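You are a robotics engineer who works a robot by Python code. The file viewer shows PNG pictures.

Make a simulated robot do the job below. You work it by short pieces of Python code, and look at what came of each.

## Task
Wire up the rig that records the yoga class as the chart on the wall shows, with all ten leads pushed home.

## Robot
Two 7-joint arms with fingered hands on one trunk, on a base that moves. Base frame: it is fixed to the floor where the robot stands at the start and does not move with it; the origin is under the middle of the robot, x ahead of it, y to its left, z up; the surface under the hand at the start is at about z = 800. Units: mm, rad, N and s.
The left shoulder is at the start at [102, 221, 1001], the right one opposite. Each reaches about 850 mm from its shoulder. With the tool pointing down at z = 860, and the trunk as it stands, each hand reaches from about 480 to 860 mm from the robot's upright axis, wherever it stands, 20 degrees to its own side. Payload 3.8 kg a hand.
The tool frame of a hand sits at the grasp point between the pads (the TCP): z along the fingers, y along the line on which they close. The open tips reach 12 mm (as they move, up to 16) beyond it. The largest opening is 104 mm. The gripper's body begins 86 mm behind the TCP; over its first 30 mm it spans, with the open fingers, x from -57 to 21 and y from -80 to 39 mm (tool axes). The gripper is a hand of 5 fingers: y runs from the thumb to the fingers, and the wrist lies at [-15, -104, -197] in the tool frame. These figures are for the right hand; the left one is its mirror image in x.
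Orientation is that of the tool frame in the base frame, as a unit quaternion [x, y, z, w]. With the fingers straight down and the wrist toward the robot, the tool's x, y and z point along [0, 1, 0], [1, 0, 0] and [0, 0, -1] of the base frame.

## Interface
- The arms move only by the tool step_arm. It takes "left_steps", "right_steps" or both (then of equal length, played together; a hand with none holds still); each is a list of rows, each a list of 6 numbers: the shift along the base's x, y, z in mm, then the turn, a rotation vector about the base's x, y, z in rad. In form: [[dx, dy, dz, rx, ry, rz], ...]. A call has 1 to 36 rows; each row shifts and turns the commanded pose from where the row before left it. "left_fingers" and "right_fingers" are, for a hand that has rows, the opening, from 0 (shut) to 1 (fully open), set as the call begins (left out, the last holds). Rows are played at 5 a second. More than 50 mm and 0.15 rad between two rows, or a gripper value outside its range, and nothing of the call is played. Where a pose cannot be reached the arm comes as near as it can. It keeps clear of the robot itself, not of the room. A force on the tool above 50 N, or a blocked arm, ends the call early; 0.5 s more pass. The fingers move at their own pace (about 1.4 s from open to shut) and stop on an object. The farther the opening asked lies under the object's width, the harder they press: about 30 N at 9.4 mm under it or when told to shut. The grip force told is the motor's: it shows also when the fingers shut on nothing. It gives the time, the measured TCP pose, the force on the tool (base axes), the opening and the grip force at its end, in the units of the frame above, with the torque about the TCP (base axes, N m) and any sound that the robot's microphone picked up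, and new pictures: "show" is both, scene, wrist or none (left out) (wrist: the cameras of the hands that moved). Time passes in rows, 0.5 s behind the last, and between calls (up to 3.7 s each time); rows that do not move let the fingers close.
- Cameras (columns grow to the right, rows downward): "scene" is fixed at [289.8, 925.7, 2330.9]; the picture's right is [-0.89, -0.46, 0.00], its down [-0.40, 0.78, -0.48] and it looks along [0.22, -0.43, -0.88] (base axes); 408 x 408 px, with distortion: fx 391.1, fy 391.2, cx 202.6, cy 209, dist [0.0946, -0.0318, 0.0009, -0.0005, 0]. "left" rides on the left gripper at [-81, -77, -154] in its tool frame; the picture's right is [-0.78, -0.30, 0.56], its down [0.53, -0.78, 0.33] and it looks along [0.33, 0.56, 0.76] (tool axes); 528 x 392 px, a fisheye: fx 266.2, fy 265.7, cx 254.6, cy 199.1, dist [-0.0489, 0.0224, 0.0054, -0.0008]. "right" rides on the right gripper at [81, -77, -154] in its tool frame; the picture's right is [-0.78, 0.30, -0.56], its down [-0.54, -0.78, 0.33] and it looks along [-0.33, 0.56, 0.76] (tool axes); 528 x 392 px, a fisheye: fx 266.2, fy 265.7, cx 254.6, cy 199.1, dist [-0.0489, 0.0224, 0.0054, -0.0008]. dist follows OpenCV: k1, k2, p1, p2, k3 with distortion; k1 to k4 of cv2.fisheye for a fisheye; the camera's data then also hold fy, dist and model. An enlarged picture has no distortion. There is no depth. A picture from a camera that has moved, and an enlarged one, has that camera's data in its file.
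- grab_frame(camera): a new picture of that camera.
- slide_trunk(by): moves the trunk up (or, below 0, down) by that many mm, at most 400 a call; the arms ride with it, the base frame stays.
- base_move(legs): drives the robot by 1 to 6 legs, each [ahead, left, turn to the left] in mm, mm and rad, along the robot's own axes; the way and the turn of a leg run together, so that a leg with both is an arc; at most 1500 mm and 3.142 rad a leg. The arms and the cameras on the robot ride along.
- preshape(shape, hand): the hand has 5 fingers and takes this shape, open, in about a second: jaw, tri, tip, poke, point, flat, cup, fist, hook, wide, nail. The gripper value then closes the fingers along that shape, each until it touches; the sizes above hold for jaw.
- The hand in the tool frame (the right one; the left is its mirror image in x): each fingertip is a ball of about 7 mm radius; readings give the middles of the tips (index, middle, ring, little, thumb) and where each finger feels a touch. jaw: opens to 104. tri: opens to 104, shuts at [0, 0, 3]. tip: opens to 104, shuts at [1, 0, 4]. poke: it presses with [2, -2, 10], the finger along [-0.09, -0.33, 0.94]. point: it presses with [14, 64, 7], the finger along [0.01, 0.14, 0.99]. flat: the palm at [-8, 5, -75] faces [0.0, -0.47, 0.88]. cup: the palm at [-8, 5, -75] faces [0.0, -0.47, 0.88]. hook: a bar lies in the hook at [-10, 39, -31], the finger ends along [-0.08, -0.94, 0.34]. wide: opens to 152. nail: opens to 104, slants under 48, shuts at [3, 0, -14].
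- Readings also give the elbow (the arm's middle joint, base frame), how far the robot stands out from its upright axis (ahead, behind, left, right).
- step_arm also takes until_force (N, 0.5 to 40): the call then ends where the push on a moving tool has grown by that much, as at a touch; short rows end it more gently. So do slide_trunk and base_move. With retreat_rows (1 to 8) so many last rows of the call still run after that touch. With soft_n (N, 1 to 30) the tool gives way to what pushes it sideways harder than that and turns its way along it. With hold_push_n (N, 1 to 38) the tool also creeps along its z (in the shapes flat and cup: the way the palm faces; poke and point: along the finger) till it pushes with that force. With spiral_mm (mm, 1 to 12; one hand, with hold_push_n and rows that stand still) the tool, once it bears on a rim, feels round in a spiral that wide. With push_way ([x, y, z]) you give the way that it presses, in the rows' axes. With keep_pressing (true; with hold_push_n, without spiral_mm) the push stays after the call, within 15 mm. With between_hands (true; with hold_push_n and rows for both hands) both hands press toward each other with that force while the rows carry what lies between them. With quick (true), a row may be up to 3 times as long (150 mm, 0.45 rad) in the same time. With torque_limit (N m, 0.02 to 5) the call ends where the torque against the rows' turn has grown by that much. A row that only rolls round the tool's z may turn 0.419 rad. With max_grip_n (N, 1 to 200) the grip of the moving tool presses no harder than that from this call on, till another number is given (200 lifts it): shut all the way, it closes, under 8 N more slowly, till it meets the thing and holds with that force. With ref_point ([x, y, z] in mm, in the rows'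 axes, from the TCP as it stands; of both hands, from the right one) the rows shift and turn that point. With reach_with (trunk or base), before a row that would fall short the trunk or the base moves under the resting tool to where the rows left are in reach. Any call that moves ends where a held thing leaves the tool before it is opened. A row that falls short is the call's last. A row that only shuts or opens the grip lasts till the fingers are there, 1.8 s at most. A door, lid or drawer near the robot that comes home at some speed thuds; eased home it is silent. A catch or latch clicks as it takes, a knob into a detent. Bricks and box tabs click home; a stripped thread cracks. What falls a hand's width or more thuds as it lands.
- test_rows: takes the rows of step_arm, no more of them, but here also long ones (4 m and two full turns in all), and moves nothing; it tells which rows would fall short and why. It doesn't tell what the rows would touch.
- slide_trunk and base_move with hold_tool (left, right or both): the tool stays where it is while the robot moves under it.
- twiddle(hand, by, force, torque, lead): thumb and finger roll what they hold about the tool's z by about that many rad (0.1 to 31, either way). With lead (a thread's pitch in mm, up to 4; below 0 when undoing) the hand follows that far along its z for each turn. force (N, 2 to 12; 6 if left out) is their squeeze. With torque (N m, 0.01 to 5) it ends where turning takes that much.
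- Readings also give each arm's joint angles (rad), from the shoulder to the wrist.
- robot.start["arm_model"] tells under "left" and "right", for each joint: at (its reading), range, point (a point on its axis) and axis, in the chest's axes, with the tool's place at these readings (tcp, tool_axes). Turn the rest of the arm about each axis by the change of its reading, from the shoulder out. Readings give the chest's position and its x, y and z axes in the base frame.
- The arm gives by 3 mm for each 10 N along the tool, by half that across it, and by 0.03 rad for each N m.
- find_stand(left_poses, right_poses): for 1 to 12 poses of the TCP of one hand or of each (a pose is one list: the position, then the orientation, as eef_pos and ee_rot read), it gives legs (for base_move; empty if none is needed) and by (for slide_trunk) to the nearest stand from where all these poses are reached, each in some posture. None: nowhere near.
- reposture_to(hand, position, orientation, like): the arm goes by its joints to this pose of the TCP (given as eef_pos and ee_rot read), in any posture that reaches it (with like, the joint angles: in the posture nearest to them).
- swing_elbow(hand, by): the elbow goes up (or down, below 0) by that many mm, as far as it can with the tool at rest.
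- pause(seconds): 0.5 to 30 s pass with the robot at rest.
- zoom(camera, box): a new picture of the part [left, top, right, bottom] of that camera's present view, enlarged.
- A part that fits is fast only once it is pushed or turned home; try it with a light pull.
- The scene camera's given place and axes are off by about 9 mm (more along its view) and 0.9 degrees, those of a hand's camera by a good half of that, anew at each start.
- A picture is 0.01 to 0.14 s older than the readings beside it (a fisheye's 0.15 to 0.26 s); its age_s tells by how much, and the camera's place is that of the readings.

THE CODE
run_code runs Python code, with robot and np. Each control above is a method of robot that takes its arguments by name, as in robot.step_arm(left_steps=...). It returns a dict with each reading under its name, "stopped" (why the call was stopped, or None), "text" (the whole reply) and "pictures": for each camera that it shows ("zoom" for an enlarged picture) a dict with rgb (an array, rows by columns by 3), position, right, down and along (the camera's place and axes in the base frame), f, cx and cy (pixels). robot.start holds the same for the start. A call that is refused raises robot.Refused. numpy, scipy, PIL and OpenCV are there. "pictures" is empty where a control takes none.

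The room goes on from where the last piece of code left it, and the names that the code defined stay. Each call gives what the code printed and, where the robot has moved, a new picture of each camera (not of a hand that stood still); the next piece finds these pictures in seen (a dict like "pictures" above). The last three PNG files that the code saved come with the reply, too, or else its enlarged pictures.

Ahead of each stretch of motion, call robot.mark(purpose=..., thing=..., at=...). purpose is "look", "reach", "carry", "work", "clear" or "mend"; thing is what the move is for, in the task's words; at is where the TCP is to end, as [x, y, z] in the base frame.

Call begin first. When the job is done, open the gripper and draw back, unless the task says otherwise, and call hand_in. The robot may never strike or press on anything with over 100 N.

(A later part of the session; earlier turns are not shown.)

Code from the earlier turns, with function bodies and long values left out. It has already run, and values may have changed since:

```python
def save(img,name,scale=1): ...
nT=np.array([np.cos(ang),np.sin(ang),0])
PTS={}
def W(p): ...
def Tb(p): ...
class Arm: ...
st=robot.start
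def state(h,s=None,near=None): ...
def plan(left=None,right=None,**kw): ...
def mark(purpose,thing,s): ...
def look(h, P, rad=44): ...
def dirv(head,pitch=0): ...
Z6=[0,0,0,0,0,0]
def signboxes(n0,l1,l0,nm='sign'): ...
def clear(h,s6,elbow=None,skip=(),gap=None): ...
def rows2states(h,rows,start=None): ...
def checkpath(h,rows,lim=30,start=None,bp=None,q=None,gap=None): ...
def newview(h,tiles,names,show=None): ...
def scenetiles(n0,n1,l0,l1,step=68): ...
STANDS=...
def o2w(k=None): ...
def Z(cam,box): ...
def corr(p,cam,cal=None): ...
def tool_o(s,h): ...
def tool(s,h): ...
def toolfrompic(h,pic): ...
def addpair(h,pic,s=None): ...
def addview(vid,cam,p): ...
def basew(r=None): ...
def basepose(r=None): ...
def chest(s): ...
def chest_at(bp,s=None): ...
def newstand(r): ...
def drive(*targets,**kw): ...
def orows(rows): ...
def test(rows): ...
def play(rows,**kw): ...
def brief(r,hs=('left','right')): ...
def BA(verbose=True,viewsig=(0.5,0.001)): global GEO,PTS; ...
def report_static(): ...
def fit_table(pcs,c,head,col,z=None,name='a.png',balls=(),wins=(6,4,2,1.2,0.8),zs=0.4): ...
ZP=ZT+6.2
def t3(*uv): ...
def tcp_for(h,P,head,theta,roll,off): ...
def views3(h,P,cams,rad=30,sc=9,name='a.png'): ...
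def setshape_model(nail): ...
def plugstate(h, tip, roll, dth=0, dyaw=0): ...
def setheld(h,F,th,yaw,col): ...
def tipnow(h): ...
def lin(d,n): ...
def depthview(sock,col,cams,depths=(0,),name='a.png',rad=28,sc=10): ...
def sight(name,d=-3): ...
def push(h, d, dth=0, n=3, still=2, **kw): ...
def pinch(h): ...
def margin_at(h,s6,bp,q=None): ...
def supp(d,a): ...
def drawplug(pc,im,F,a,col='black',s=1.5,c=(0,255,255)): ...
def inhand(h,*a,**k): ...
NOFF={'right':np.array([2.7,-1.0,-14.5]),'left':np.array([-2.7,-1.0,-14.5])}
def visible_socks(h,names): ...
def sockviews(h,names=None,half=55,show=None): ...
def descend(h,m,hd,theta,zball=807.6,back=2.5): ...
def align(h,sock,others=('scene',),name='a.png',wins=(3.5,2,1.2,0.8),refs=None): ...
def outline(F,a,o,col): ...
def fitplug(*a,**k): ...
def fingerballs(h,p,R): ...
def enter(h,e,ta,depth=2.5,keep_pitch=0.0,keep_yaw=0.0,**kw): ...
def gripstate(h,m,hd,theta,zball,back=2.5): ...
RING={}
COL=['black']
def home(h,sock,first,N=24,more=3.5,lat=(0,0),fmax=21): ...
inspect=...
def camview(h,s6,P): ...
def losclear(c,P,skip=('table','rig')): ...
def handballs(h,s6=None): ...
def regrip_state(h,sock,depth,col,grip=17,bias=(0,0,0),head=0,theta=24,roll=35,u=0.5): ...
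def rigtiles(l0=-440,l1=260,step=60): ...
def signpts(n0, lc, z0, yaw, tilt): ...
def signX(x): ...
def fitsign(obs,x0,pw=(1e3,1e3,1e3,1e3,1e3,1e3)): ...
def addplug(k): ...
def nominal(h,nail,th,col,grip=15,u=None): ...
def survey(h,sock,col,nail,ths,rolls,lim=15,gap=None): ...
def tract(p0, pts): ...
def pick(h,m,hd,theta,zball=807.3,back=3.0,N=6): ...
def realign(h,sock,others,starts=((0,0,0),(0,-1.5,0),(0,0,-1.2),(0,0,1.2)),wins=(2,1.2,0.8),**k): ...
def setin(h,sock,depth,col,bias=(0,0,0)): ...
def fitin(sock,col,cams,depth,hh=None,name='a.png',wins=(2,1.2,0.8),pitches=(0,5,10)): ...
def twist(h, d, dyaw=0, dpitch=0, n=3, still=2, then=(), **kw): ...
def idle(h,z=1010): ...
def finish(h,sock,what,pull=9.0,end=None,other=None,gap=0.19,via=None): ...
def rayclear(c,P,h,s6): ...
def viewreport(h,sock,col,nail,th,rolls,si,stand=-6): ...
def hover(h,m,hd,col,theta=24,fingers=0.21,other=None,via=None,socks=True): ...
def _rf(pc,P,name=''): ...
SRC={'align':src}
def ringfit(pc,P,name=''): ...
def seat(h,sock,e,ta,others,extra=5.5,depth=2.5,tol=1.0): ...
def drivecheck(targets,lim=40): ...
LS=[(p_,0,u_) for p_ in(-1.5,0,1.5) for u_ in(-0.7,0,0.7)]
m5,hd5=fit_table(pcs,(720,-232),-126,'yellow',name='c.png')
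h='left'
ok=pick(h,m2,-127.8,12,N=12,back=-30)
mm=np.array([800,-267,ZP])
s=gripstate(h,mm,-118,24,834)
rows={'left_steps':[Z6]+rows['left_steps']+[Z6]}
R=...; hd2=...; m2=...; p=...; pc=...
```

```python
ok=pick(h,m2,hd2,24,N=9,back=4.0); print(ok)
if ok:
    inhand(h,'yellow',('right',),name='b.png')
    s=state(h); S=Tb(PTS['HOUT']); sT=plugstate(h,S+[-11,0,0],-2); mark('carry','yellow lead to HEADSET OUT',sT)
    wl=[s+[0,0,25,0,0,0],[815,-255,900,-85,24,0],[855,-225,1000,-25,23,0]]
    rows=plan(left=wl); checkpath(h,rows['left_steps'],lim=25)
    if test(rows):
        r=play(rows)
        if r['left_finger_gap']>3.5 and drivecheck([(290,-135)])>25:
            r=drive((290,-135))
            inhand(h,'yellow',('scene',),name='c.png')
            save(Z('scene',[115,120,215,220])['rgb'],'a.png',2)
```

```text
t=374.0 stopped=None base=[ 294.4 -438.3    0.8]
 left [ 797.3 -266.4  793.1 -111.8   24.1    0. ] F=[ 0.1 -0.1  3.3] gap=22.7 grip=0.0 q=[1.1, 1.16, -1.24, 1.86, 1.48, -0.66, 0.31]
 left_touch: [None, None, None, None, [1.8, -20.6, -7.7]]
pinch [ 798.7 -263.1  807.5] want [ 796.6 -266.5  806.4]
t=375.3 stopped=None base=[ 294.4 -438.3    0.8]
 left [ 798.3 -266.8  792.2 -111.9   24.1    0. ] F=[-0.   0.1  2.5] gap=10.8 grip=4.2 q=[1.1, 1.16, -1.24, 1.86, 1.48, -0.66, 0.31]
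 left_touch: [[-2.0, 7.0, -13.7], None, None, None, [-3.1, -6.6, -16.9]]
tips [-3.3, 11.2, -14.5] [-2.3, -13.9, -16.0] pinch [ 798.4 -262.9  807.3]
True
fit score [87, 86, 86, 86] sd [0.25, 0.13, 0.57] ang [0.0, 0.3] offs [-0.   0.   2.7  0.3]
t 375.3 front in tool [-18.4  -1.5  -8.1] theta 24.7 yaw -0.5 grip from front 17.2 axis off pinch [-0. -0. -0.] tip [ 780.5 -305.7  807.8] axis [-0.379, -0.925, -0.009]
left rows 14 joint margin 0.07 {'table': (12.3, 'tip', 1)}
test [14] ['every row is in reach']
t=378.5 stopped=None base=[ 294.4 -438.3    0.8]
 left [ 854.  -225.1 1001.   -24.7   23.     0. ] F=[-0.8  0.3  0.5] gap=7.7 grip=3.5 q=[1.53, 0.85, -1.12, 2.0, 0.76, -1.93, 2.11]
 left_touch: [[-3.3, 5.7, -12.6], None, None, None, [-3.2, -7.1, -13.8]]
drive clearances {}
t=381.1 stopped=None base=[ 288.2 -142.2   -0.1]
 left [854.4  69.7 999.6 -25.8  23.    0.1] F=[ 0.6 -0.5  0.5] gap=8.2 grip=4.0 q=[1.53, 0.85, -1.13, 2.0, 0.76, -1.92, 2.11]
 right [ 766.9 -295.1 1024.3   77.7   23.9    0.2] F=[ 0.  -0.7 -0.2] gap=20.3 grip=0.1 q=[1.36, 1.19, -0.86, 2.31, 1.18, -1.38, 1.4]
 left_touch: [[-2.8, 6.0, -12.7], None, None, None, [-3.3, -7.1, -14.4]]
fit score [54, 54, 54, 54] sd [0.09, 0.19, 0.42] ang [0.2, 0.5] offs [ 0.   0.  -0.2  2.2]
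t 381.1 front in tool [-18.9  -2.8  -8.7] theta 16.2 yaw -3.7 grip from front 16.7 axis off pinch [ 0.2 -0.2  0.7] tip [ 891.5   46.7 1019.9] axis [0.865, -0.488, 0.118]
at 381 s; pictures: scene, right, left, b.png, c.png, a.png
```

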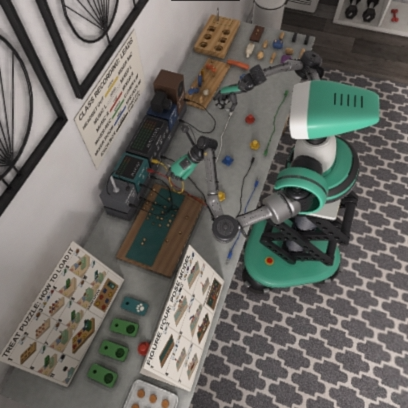

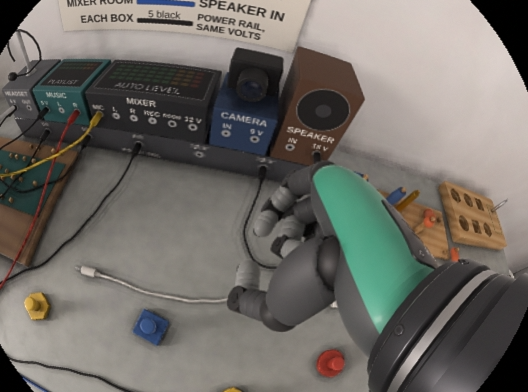

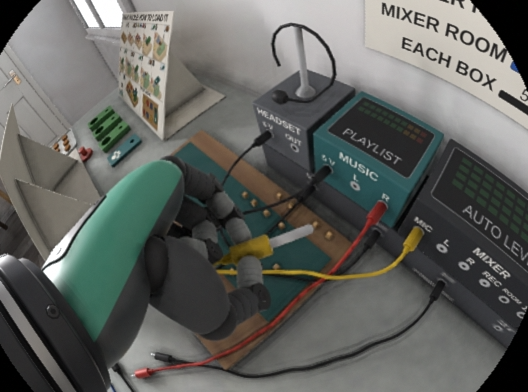

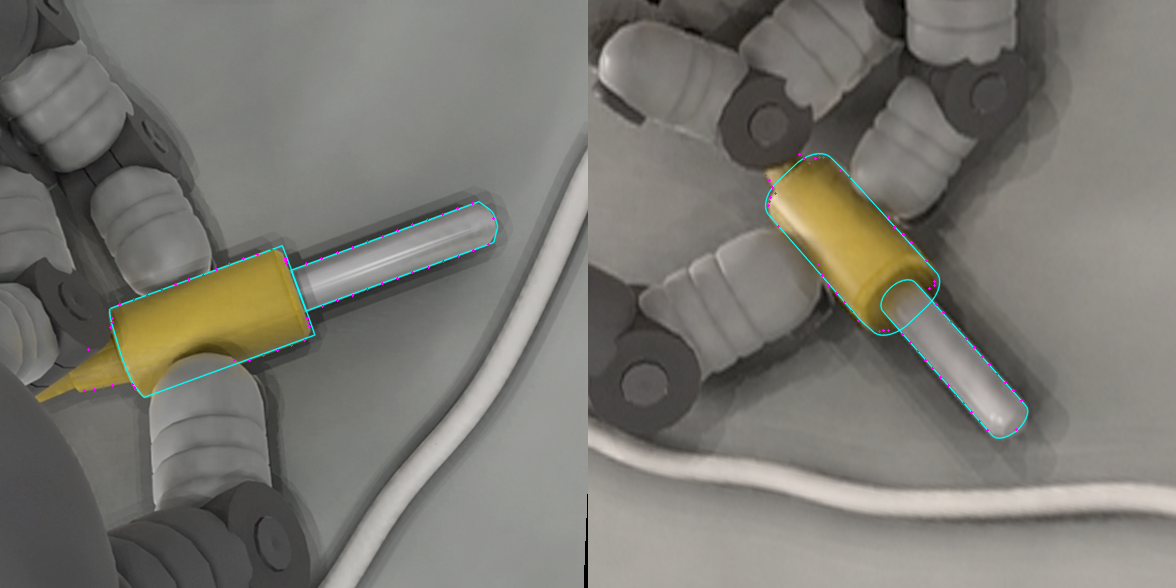

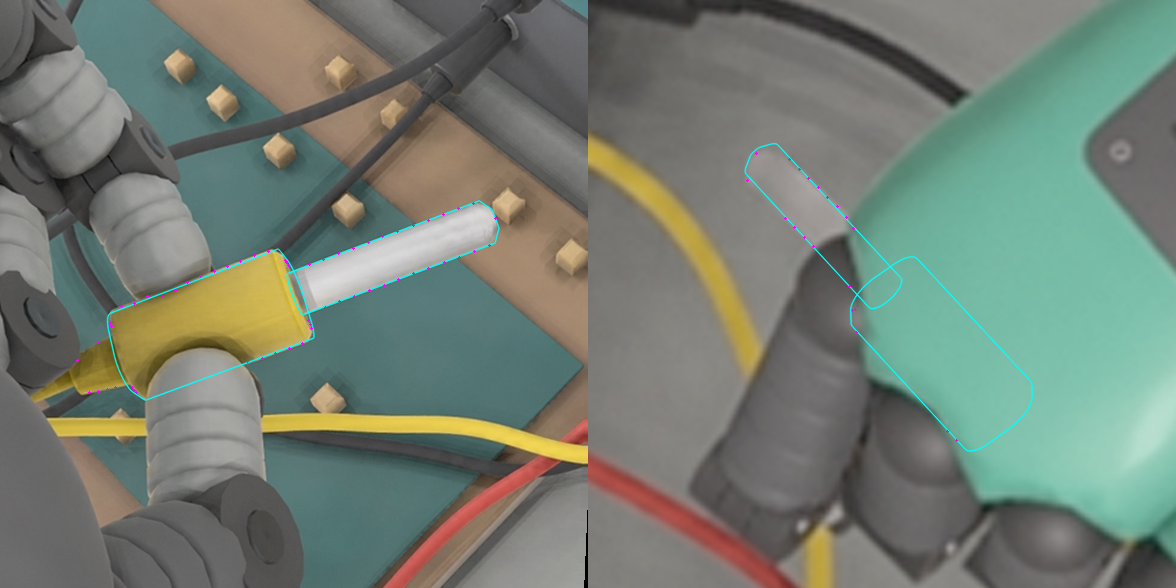

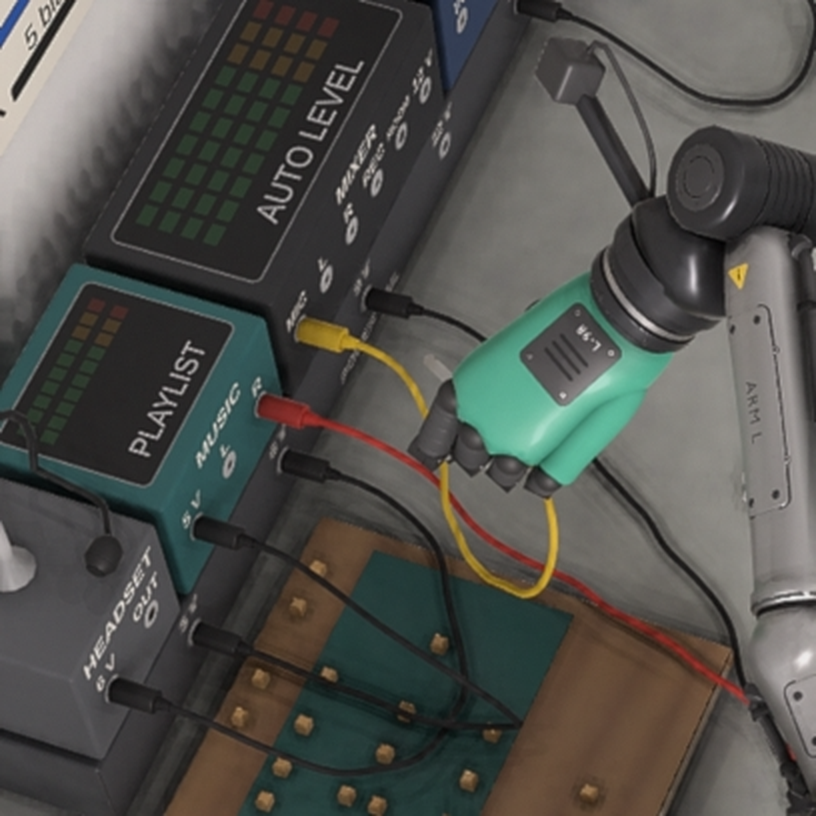

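```python
S=Tb(PTS['HOUT']); sT=plugstate(h,S+[-11,0,0],-2); print(sT)
for ro in (-6,-2,2): print(ro,{k:v for k,v in clear(h,plugstate(h,S+[29.5+2,0,0],ro)).items() if v[0]<20})
wl=[[905,150,975,-5,18,-1],sT+[-12,0,20,0,0,0],sT+[0,0,-3,0,0,0]]
rows=plan(left=wl); checkpath(h,rows['left_steps'],lim=25)
if test(rows):
    r=play({'left_steps':rows['left_steps']+[Z6]*2})
    if r['left_finger_gap']>3.5: e,ta=align(h,'HOUT',('scene','right'))
```

```text
[952.4 179.5 887.8   3.7  16.4  -2. ]
-6 {'rig': (5.2, 'tIP'), 'headset': (12.5, 'tIP'), 'pH6': (5.5, 'iDIP'), 'pM5': (2.1, 't')}
-2 {'rig': (5.2, 'tIP'), 'headset': (12.5, 'tIP'), 'pH6': (3.6, 'mPIP'), 'pM5': (5.3, 't')}
2 {'rig': (5.2, 'tIP'), 'headset': (12.3, 'tIP'), 'pH6': (1.8, 'mPIP'), 'pM5': (8.6, 't')}
left rows 8 joint margin 0.09 {'pH6': (17.0, 'iDIP', 8), 'pM5': (17.4, 't', 8)}
test [8] ['every row is in reach']
t=383.3 stopped=None base=[ 288.2 -142.6   -0.1]
 left [952.9 176.9 889.9   3.6  16.3  -2.2] F=[-0.   0.1 -0.2] gap=8.4 grip=3.8 q=[1.48, 0.6, -1.24, 1.24, 0.58, -1.85, 2.19]
 left_touch: [[-2.5, 4.9, -13.4], None, None, None, [-2.7, -7.5, -14.1]]
fit score [77, 77, 77, 76] sd [0.57, 0.39, 0.6] ang [0.2, 0.4] offs [ 0.8  0.1  0.   0.  -0.3  0.7]
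rings [('left', 0.59, [-1.4, -0.1, -0.2]), ('scene', 0.79, [-1.4, -0.5, -0.3]), ('right', 0.59, [-2.4, 0.9, -1.0])]
tip - socket [-10.9   0.4  -3. ] yaw 3.6 pitch -4.7 | theta in hand 21.0 grip from front 16.7 off pinch [0.6 0.4 1.6] | by readings [-11.1   0.6  -2. ]
at 383 s; pictures: scene, right, left, a.png
```

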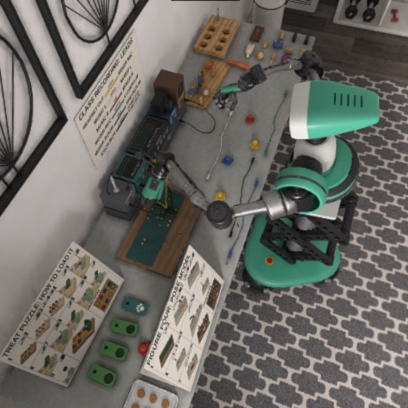

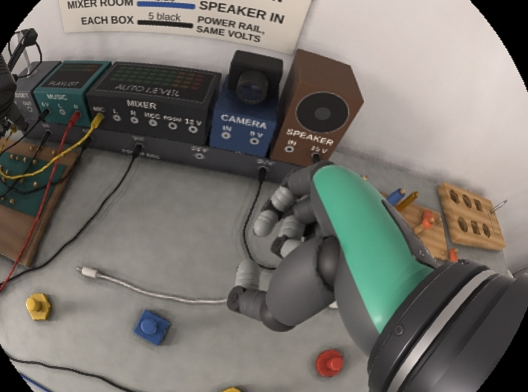

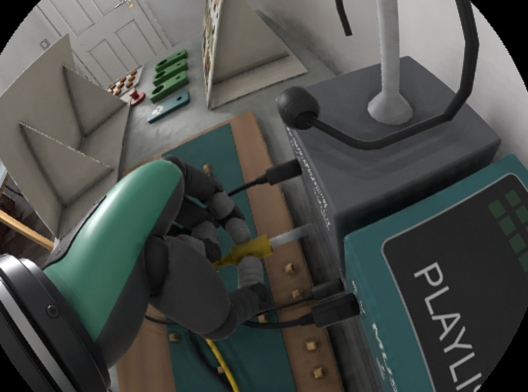

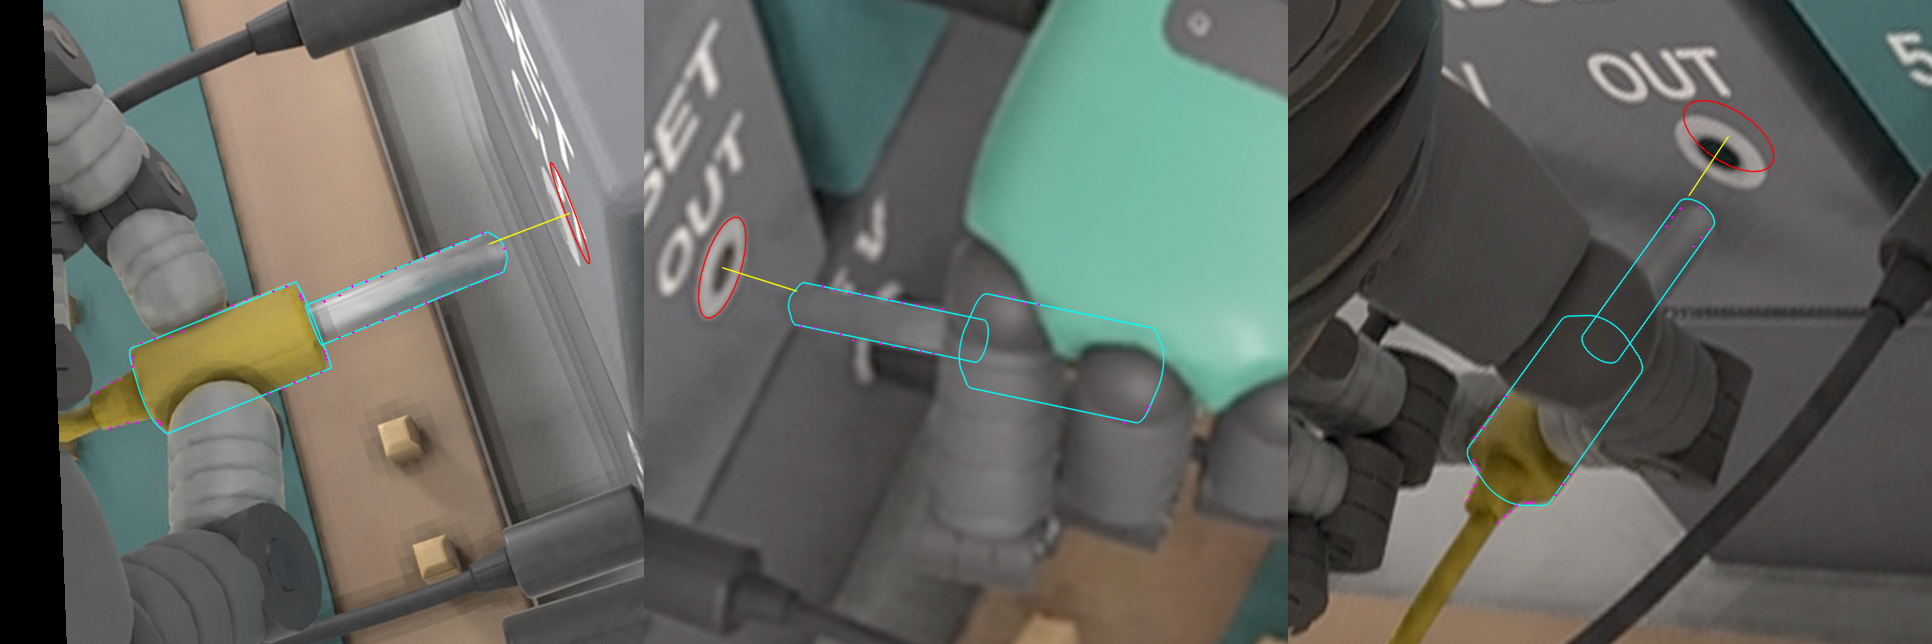

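```python
SRC['_rf']=inspect.getsource(_rf).replace("mask(7.55)-mask(2.7)","mask(7.55)-1.3*mask(HOLE[0])"); HOLE=[3.3]; exec(SRC['_rf'])
RTH=[0.70]
def ringfit(pc,P,name=''):
    key=(pc['cam'],tuple(np.round(P/8))); v=P-pc['position']; graz=(v@nT)/np.linalg.norm(v)
    d,mx=_rf(pc,P) if graz>0.04 else (np.zeros(3),0.0)
    if mx>RTH[0]: RING[key]=(d,len(STANDS),np.array(pc['position'])); return d,max(mx,0.62)
    if key in RING and RING[key][1]==len(STANDS) and np.linalg.norm(RING[key][2]-pc['position'])<70: return RING[key][0],0.61
    return d,min(mx,0.59)
RTH[0]=0.5
e,ta=realign(h,'HOUT',('scene','right'),starts=LS,wins=(2,1.2,0.8)); RTH[0]=0.7
```

```text
fit score [78, 78, 78, 78] sd [0.11, 0.12, 0.18] ang [0.2, 0.3] offs [ 0.   0.  -0.   0.1 -0.1 -0. ]
rings [('left', 0.62, [-1.4, -0.1, -0.2]), ('scene', 0.92, [-1.4, -0.5, -0.3]), ('right', 0.85, [-2.4, 0.9, -1.1])]
tip - socket [-8.9  0.5 -3.7] yaw 4.1 pitch -5.8 | theta in hand 22.1 grip from front 17.5 off pinch [ 0.6 -0.1  1.5] | by readings [-10.4   0.6  -2.9]
at 383 s; pictures: a.png
```

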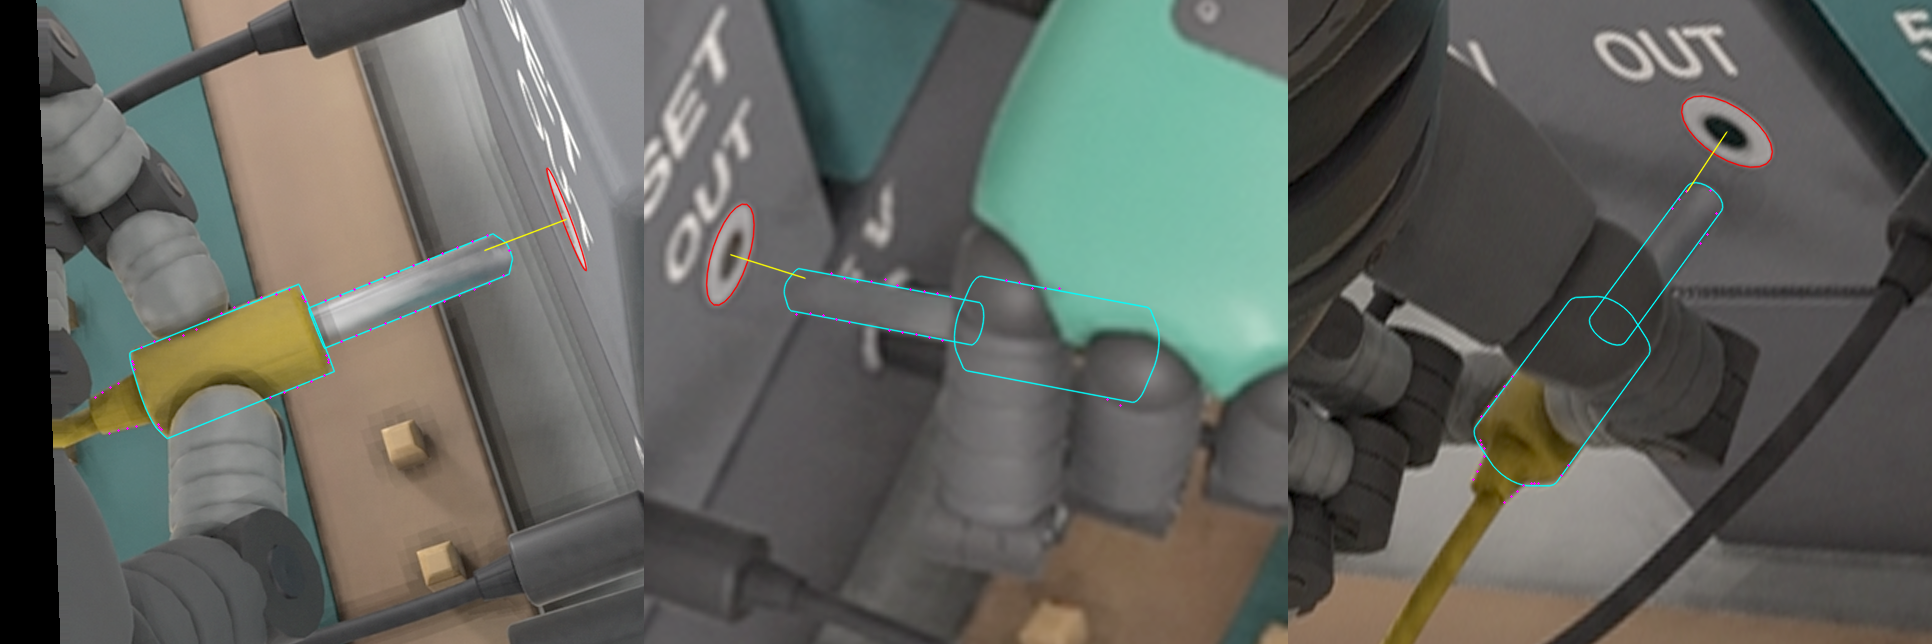

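```python
mark('work','yellow lead into HEADSET OUT',plugstate(h,S+[29.5,0,0],-2))
r=enter(h,e,ta,-3.5,keep_pitch=-0.5,keep_yaw=0.2)
RTH[0]=0.58; e,ta=realign(h,'HOUT',('scene','right'),starts=LS,wins=(2,1.2,0.8)); RTH[0]=0.7
```

```text
t=384.6 stopped=None base=[ 288.2 -142.5   -0.1]
 left [959.3 180.1 889.7  -0.1  21.6  -1.8] F=[ 0.1  0.3 -0.2] gap=8.5 grip=4.3 q=[1.46, 0.68, -1.26, 1.35, 0.56, -1.75, 2.23]
 left_touch: [[-2.5, 5.2, -12.4], None, None, None, [-2.6, -8.1, -13.5]]
fit score [74, 74, 74, 74] sd [0.1, 0.12, 0.19] ang [0.2, 0.3] offs [-0.1  0.  -0.4  0.1  0.1  0.1]
rings [('left', 0.69, [-0.8, 0.4, 0.0]), ('scene', 0.91, [-1.4, -0.6, -0.3]), ('right', 0.85, [-2.6, 1.3, -0.7])]
tip - socket [-4.7  0.1 -0.4] yaw 0.3 pitch -0.2 | theta in hand 21.9 grip from front 16.9 off pinch [1.  0.6 2.5] | by readings [-5.2  1.1  0.1]
at 385 s; pictures: scene, left, a.png
```

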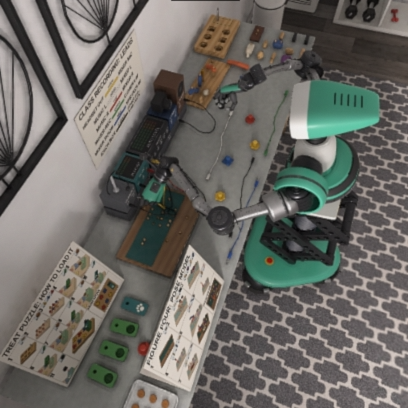

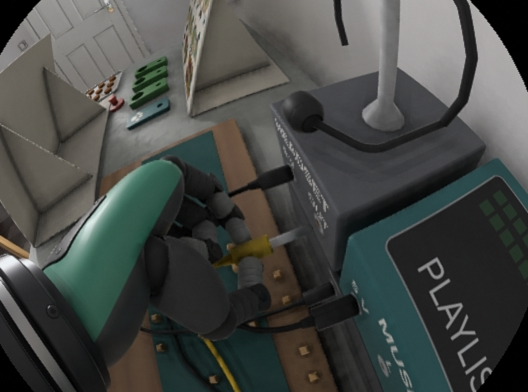

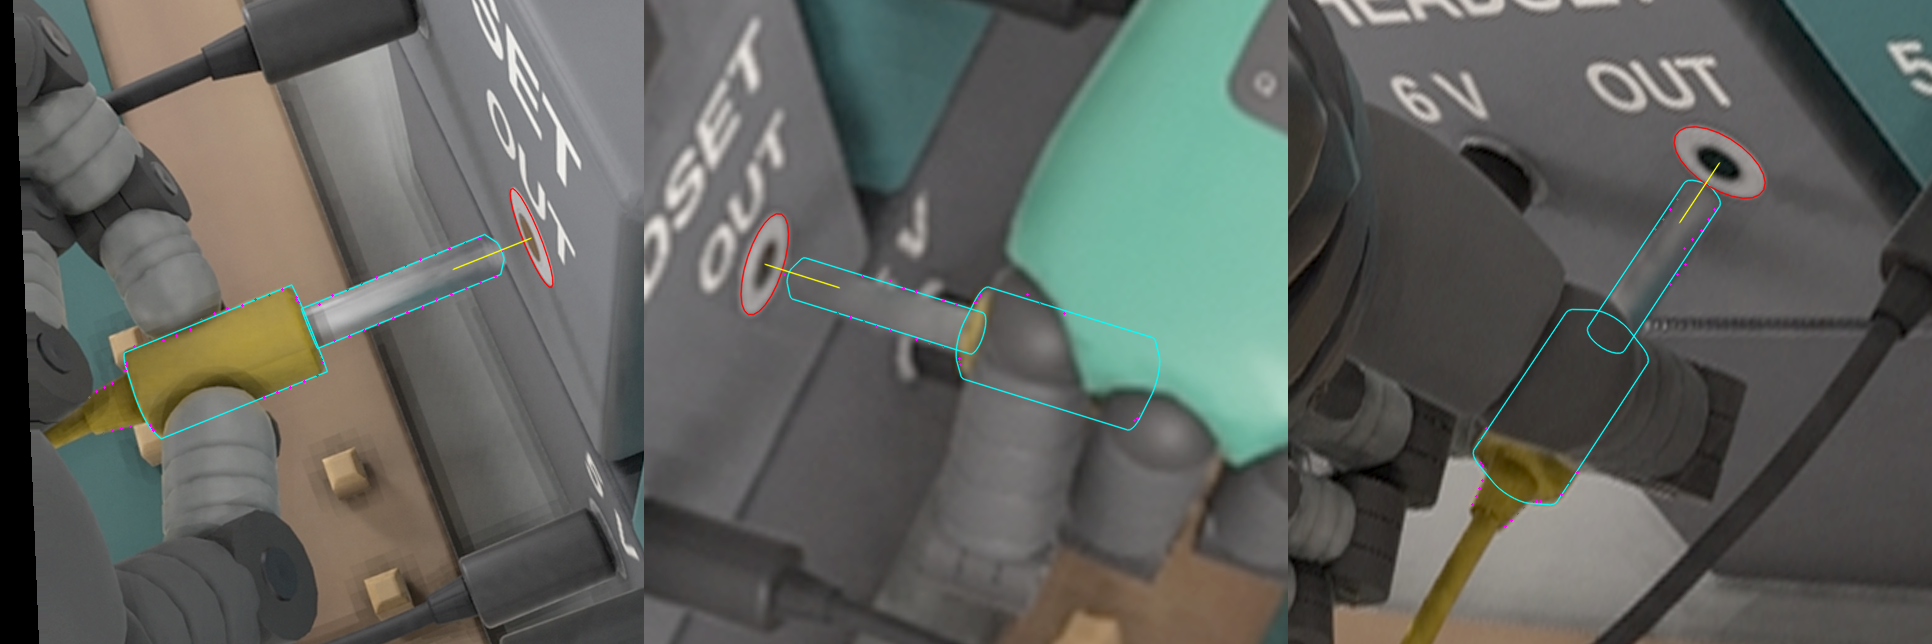

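```python
r=enter(h,e,ta,9.0,keep_pitch=-0.15,keep_yaw=0.25)
RTH[0]=0.62; e,ta=realign(h,'HOUT',('scene','right'),starts=LS,wins=(2,1.2,0.8)); RTH[0]=0.7
```

```text
t=386.8 stopped=None base=[ 288.2 -142.5   -0.1]
 left [971.4 179.5 891.7  -0.1  21.8  -1.8] F=[-0.2 -0.1 -0.1] gap=8.6 grip=3.9 q=[1.47, 0.63, -1.26, 1.27, 0.55, -1.73, 2.2]
 left_touch: [[-3.2, 5.1, -13.4], None, None, None, [-2.9, -8.3, -13.9]]
fit score [63, 63, 63, 63] sd [0.18, 0.2, 0.22] ang [0.2, 0.3] offs [ 1.  -0.3 -0.1 -0.1 -0.1  0.2]
rings [('left', 0.61, [-0.8, 0.4, 0.0]), ('scene', 0.79, [-1.2, -0.3, -0.4]), ('right', 0.69, [-2.4, 1.1, -0.8])]
tip - socket [ 8.9 -0.3  1. ] yaw -0.5 pitch -0.3 | theta in hand 22.1 grip from front 15.5 off pinch [1.1 0.2 2.8] | by readings [5.3 0.1 2. ]
at 387 s; pictures: scene, left, a.png
```

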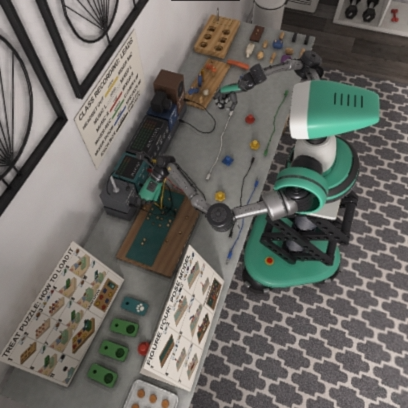

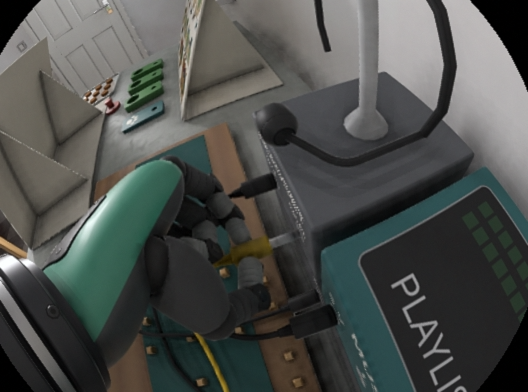

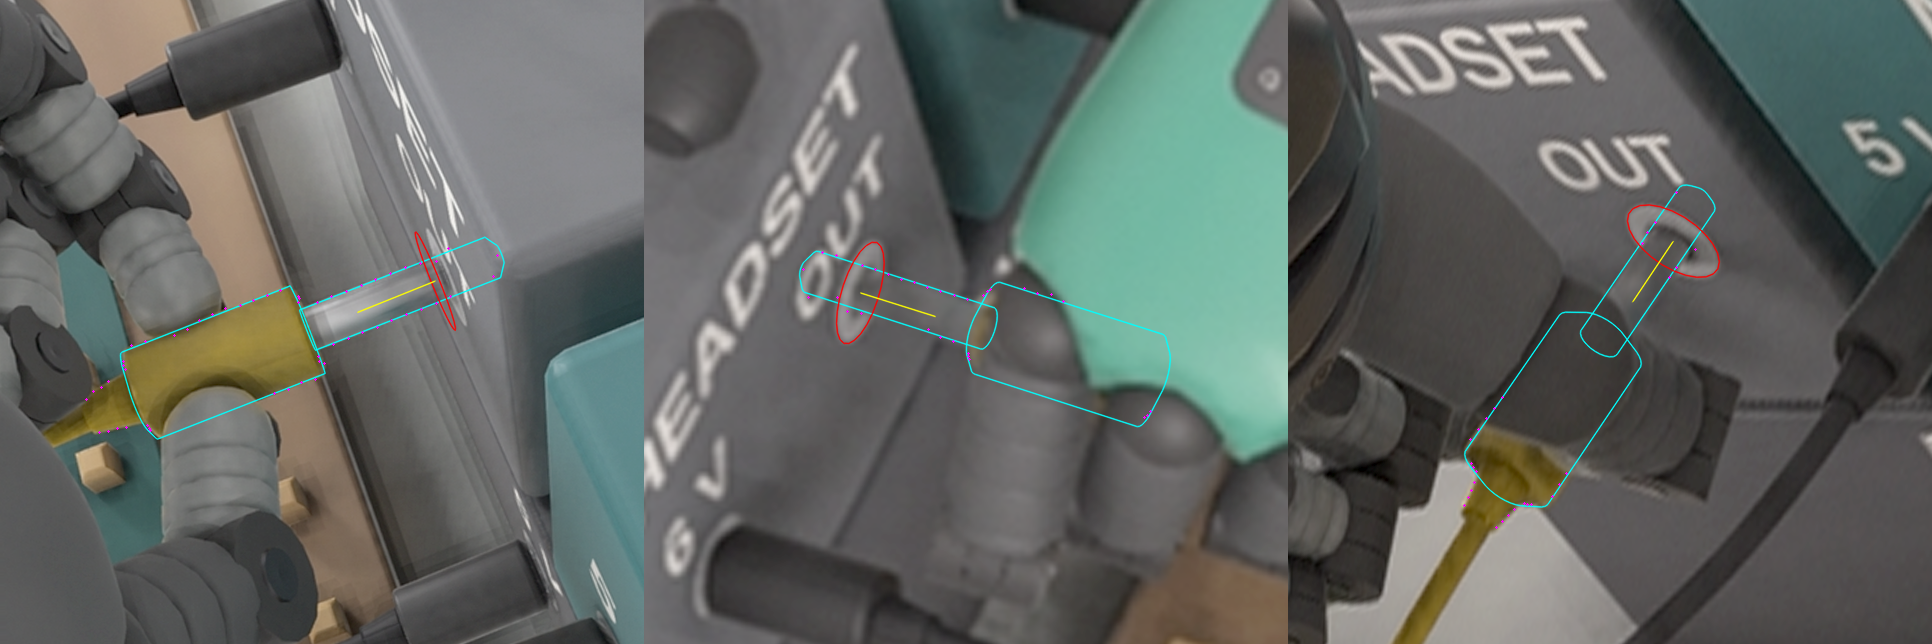

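```python
r=play({'left_steps':lin([9,0.2,-1.0],3)+lin([18.5,0,0],6)+[Z6]*2},left_fingers=0.0,max_grip_n=24); print('pinch-S',pinch(h)-S)
views3(h,PTS['HOUT']-14*nT,['left','right','scene'],name='a.png')
```

```text
t=389.1 stopped=None base=[ 288.2 -142.5   -0.1]
 left [996.9 179.8 890.1   0.   21.8  -1.8] F=[-9.7 -1.3  0.6] gap=7.0 grip=24.1 q=[1.5, 0.54, -1.26, 1.09, 0.52, -1.66, 2.15]
 left_touch: [[-3.1, 5.7, -11.3], None, None, None, [-0.8, -7.1, -11.2]]
 heard: snap
pinch-S [-15.1   1.1   2.6]
at 389 s; pictures: scene, left, a.png
```

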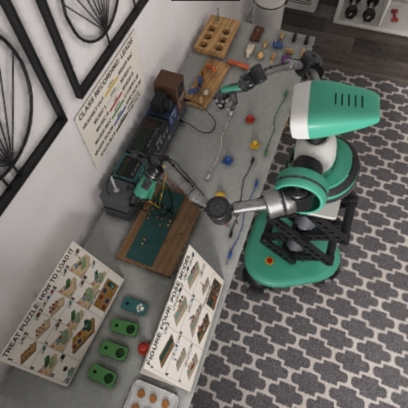

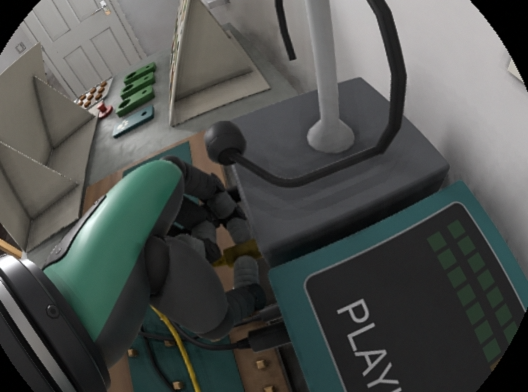

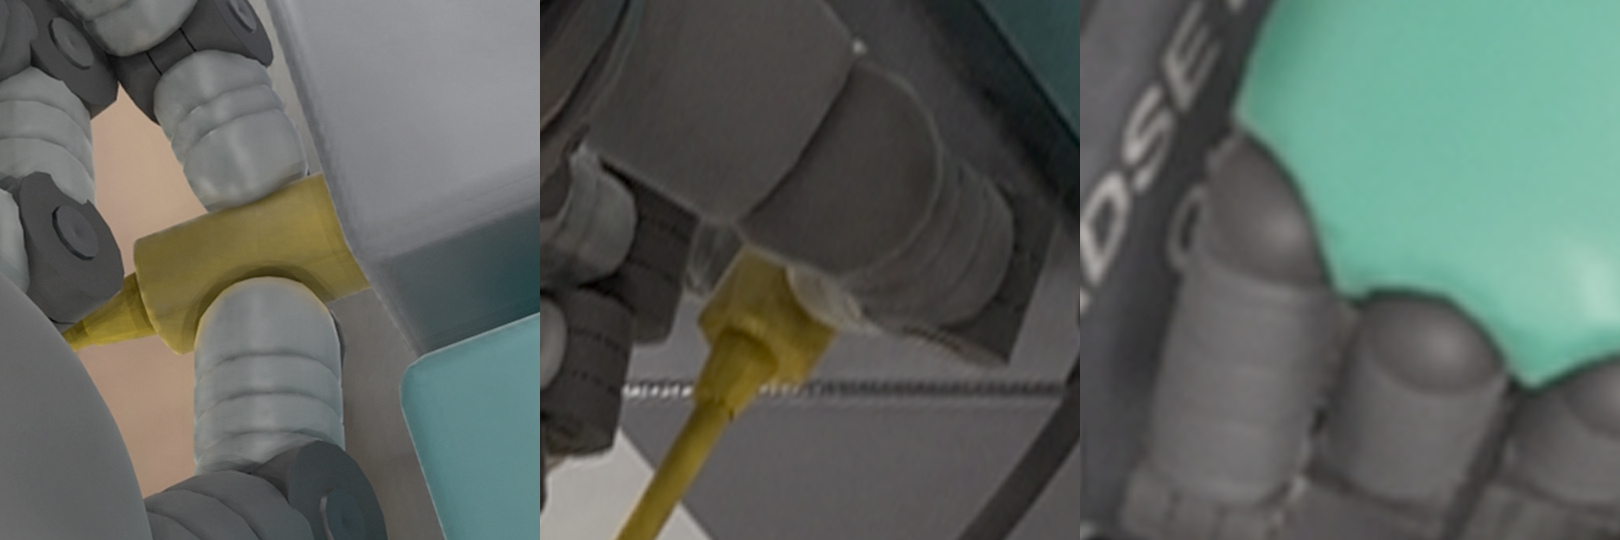

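```python
finish('left','HOUT','yellow lead in HEADSET OUT',pull=8.5,gap=0.16)
views3('left',PTS['HOUT']-14*nT,['left','right','scene'],name='a.png')
m5,hd5=fit_table([corr(look('right',W([760,-78,ZP]),44),'right')],(760,-78),90,'white',name='c.png')
o=tract((784,-494),[(760,-78,807,90),(750,-55,900,80),(755,-10,1000,55),(830,-15,990,25),(920,-45,930,5),(972,-55,901,0),(996,-55,901,0)])
survey('right','XL','white',True,(18,22),(25,30,35,42),lim=12); survey('right','XL','white',True,(20,),(35,),lim=12,gap=17)
save(Z('scene',[115,120,215,220])['rgb'],'b.png',2)
```

```text
t=390.5 stopped=None base=[ 288.3 -142.6   -0.1]
 left [993.5 179.5 890.8  -0.3  21.7  -1.9] F=[ 3.1 -1.3  0.2] gap=6.8 grip=23.8 q=[1.49, 0.56, -1.25, 1.14, 0.53, -1.68, 2.16]
 left_touch: [[-2.9, 5.0, -11.4], None, None, None, [-5.8, -6.6, -10.8]]
left rows 14 joint margin 0.20 {'rig': (9.2, 'iDIP', 1), 'pH6': (-0.1, 'iDIP', 1), 'pM5': (2.9, 'tIP', 1)}
test [14] ['every row is in reach']
t=394.7 stopped=None base=[ 288.2 -142.5   -0.1]
 left [ 765.6   72.5 1010.2  -77.9   24.     0. ] F=[ 0.9  0.3 -0.2] gap=17.1 grip=0.0 q=[1.4, 1.45, -0.96, 2.31, 1.28, -1.16, 1.27]
fit score [35] sd [0.11, 0.23, 0.44] ang [0.3, 1.0] offs [-0. -0.]
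plug centre [760.  -78.5 806.4] heading 90.9 pitch 0.6
loose end -> [ 767. -347.] heading 239 slack 3 {'puck': 64}
right XL nail 18 25 {'rig': (6.0, 'iDIP'), 'pMIC': (4.5, 'tIP')}
right XL nail 18 30 {'rig': (6.0, 'iDIP'), 'pMIC': (7.2, 'tIP')}
right XL nail 18 35 {'rig': (6.0, 'iDIP'), 'pMIC': (9.9, 'tIP')}
right XL nail 18 42 {'rig': (6.0, 'iDIP')}
right XL nail 22 25 {'rig': (6.3, 'iDIP'), 'pMIC': (4.4, 'tIP')}
right XL nail 22 30 {'rig': (6.3, 'iDIP'), 'pMIC': (7.0, 'tIP')}
right XL nail 22 35 {'rig': (6.3, 'iDIP'), 'pMIC': (9.7, 'tIP')}
right XL nail 22 42 {'rig': (6.3, 'iDIP')}
right XL nail 20 35 {'rig': (6.2, 'iDIP'), 'pMIC': (11.0, 'ttip')}
at 395 s; pictures: scene, left, a.png, c.png, b.png
```

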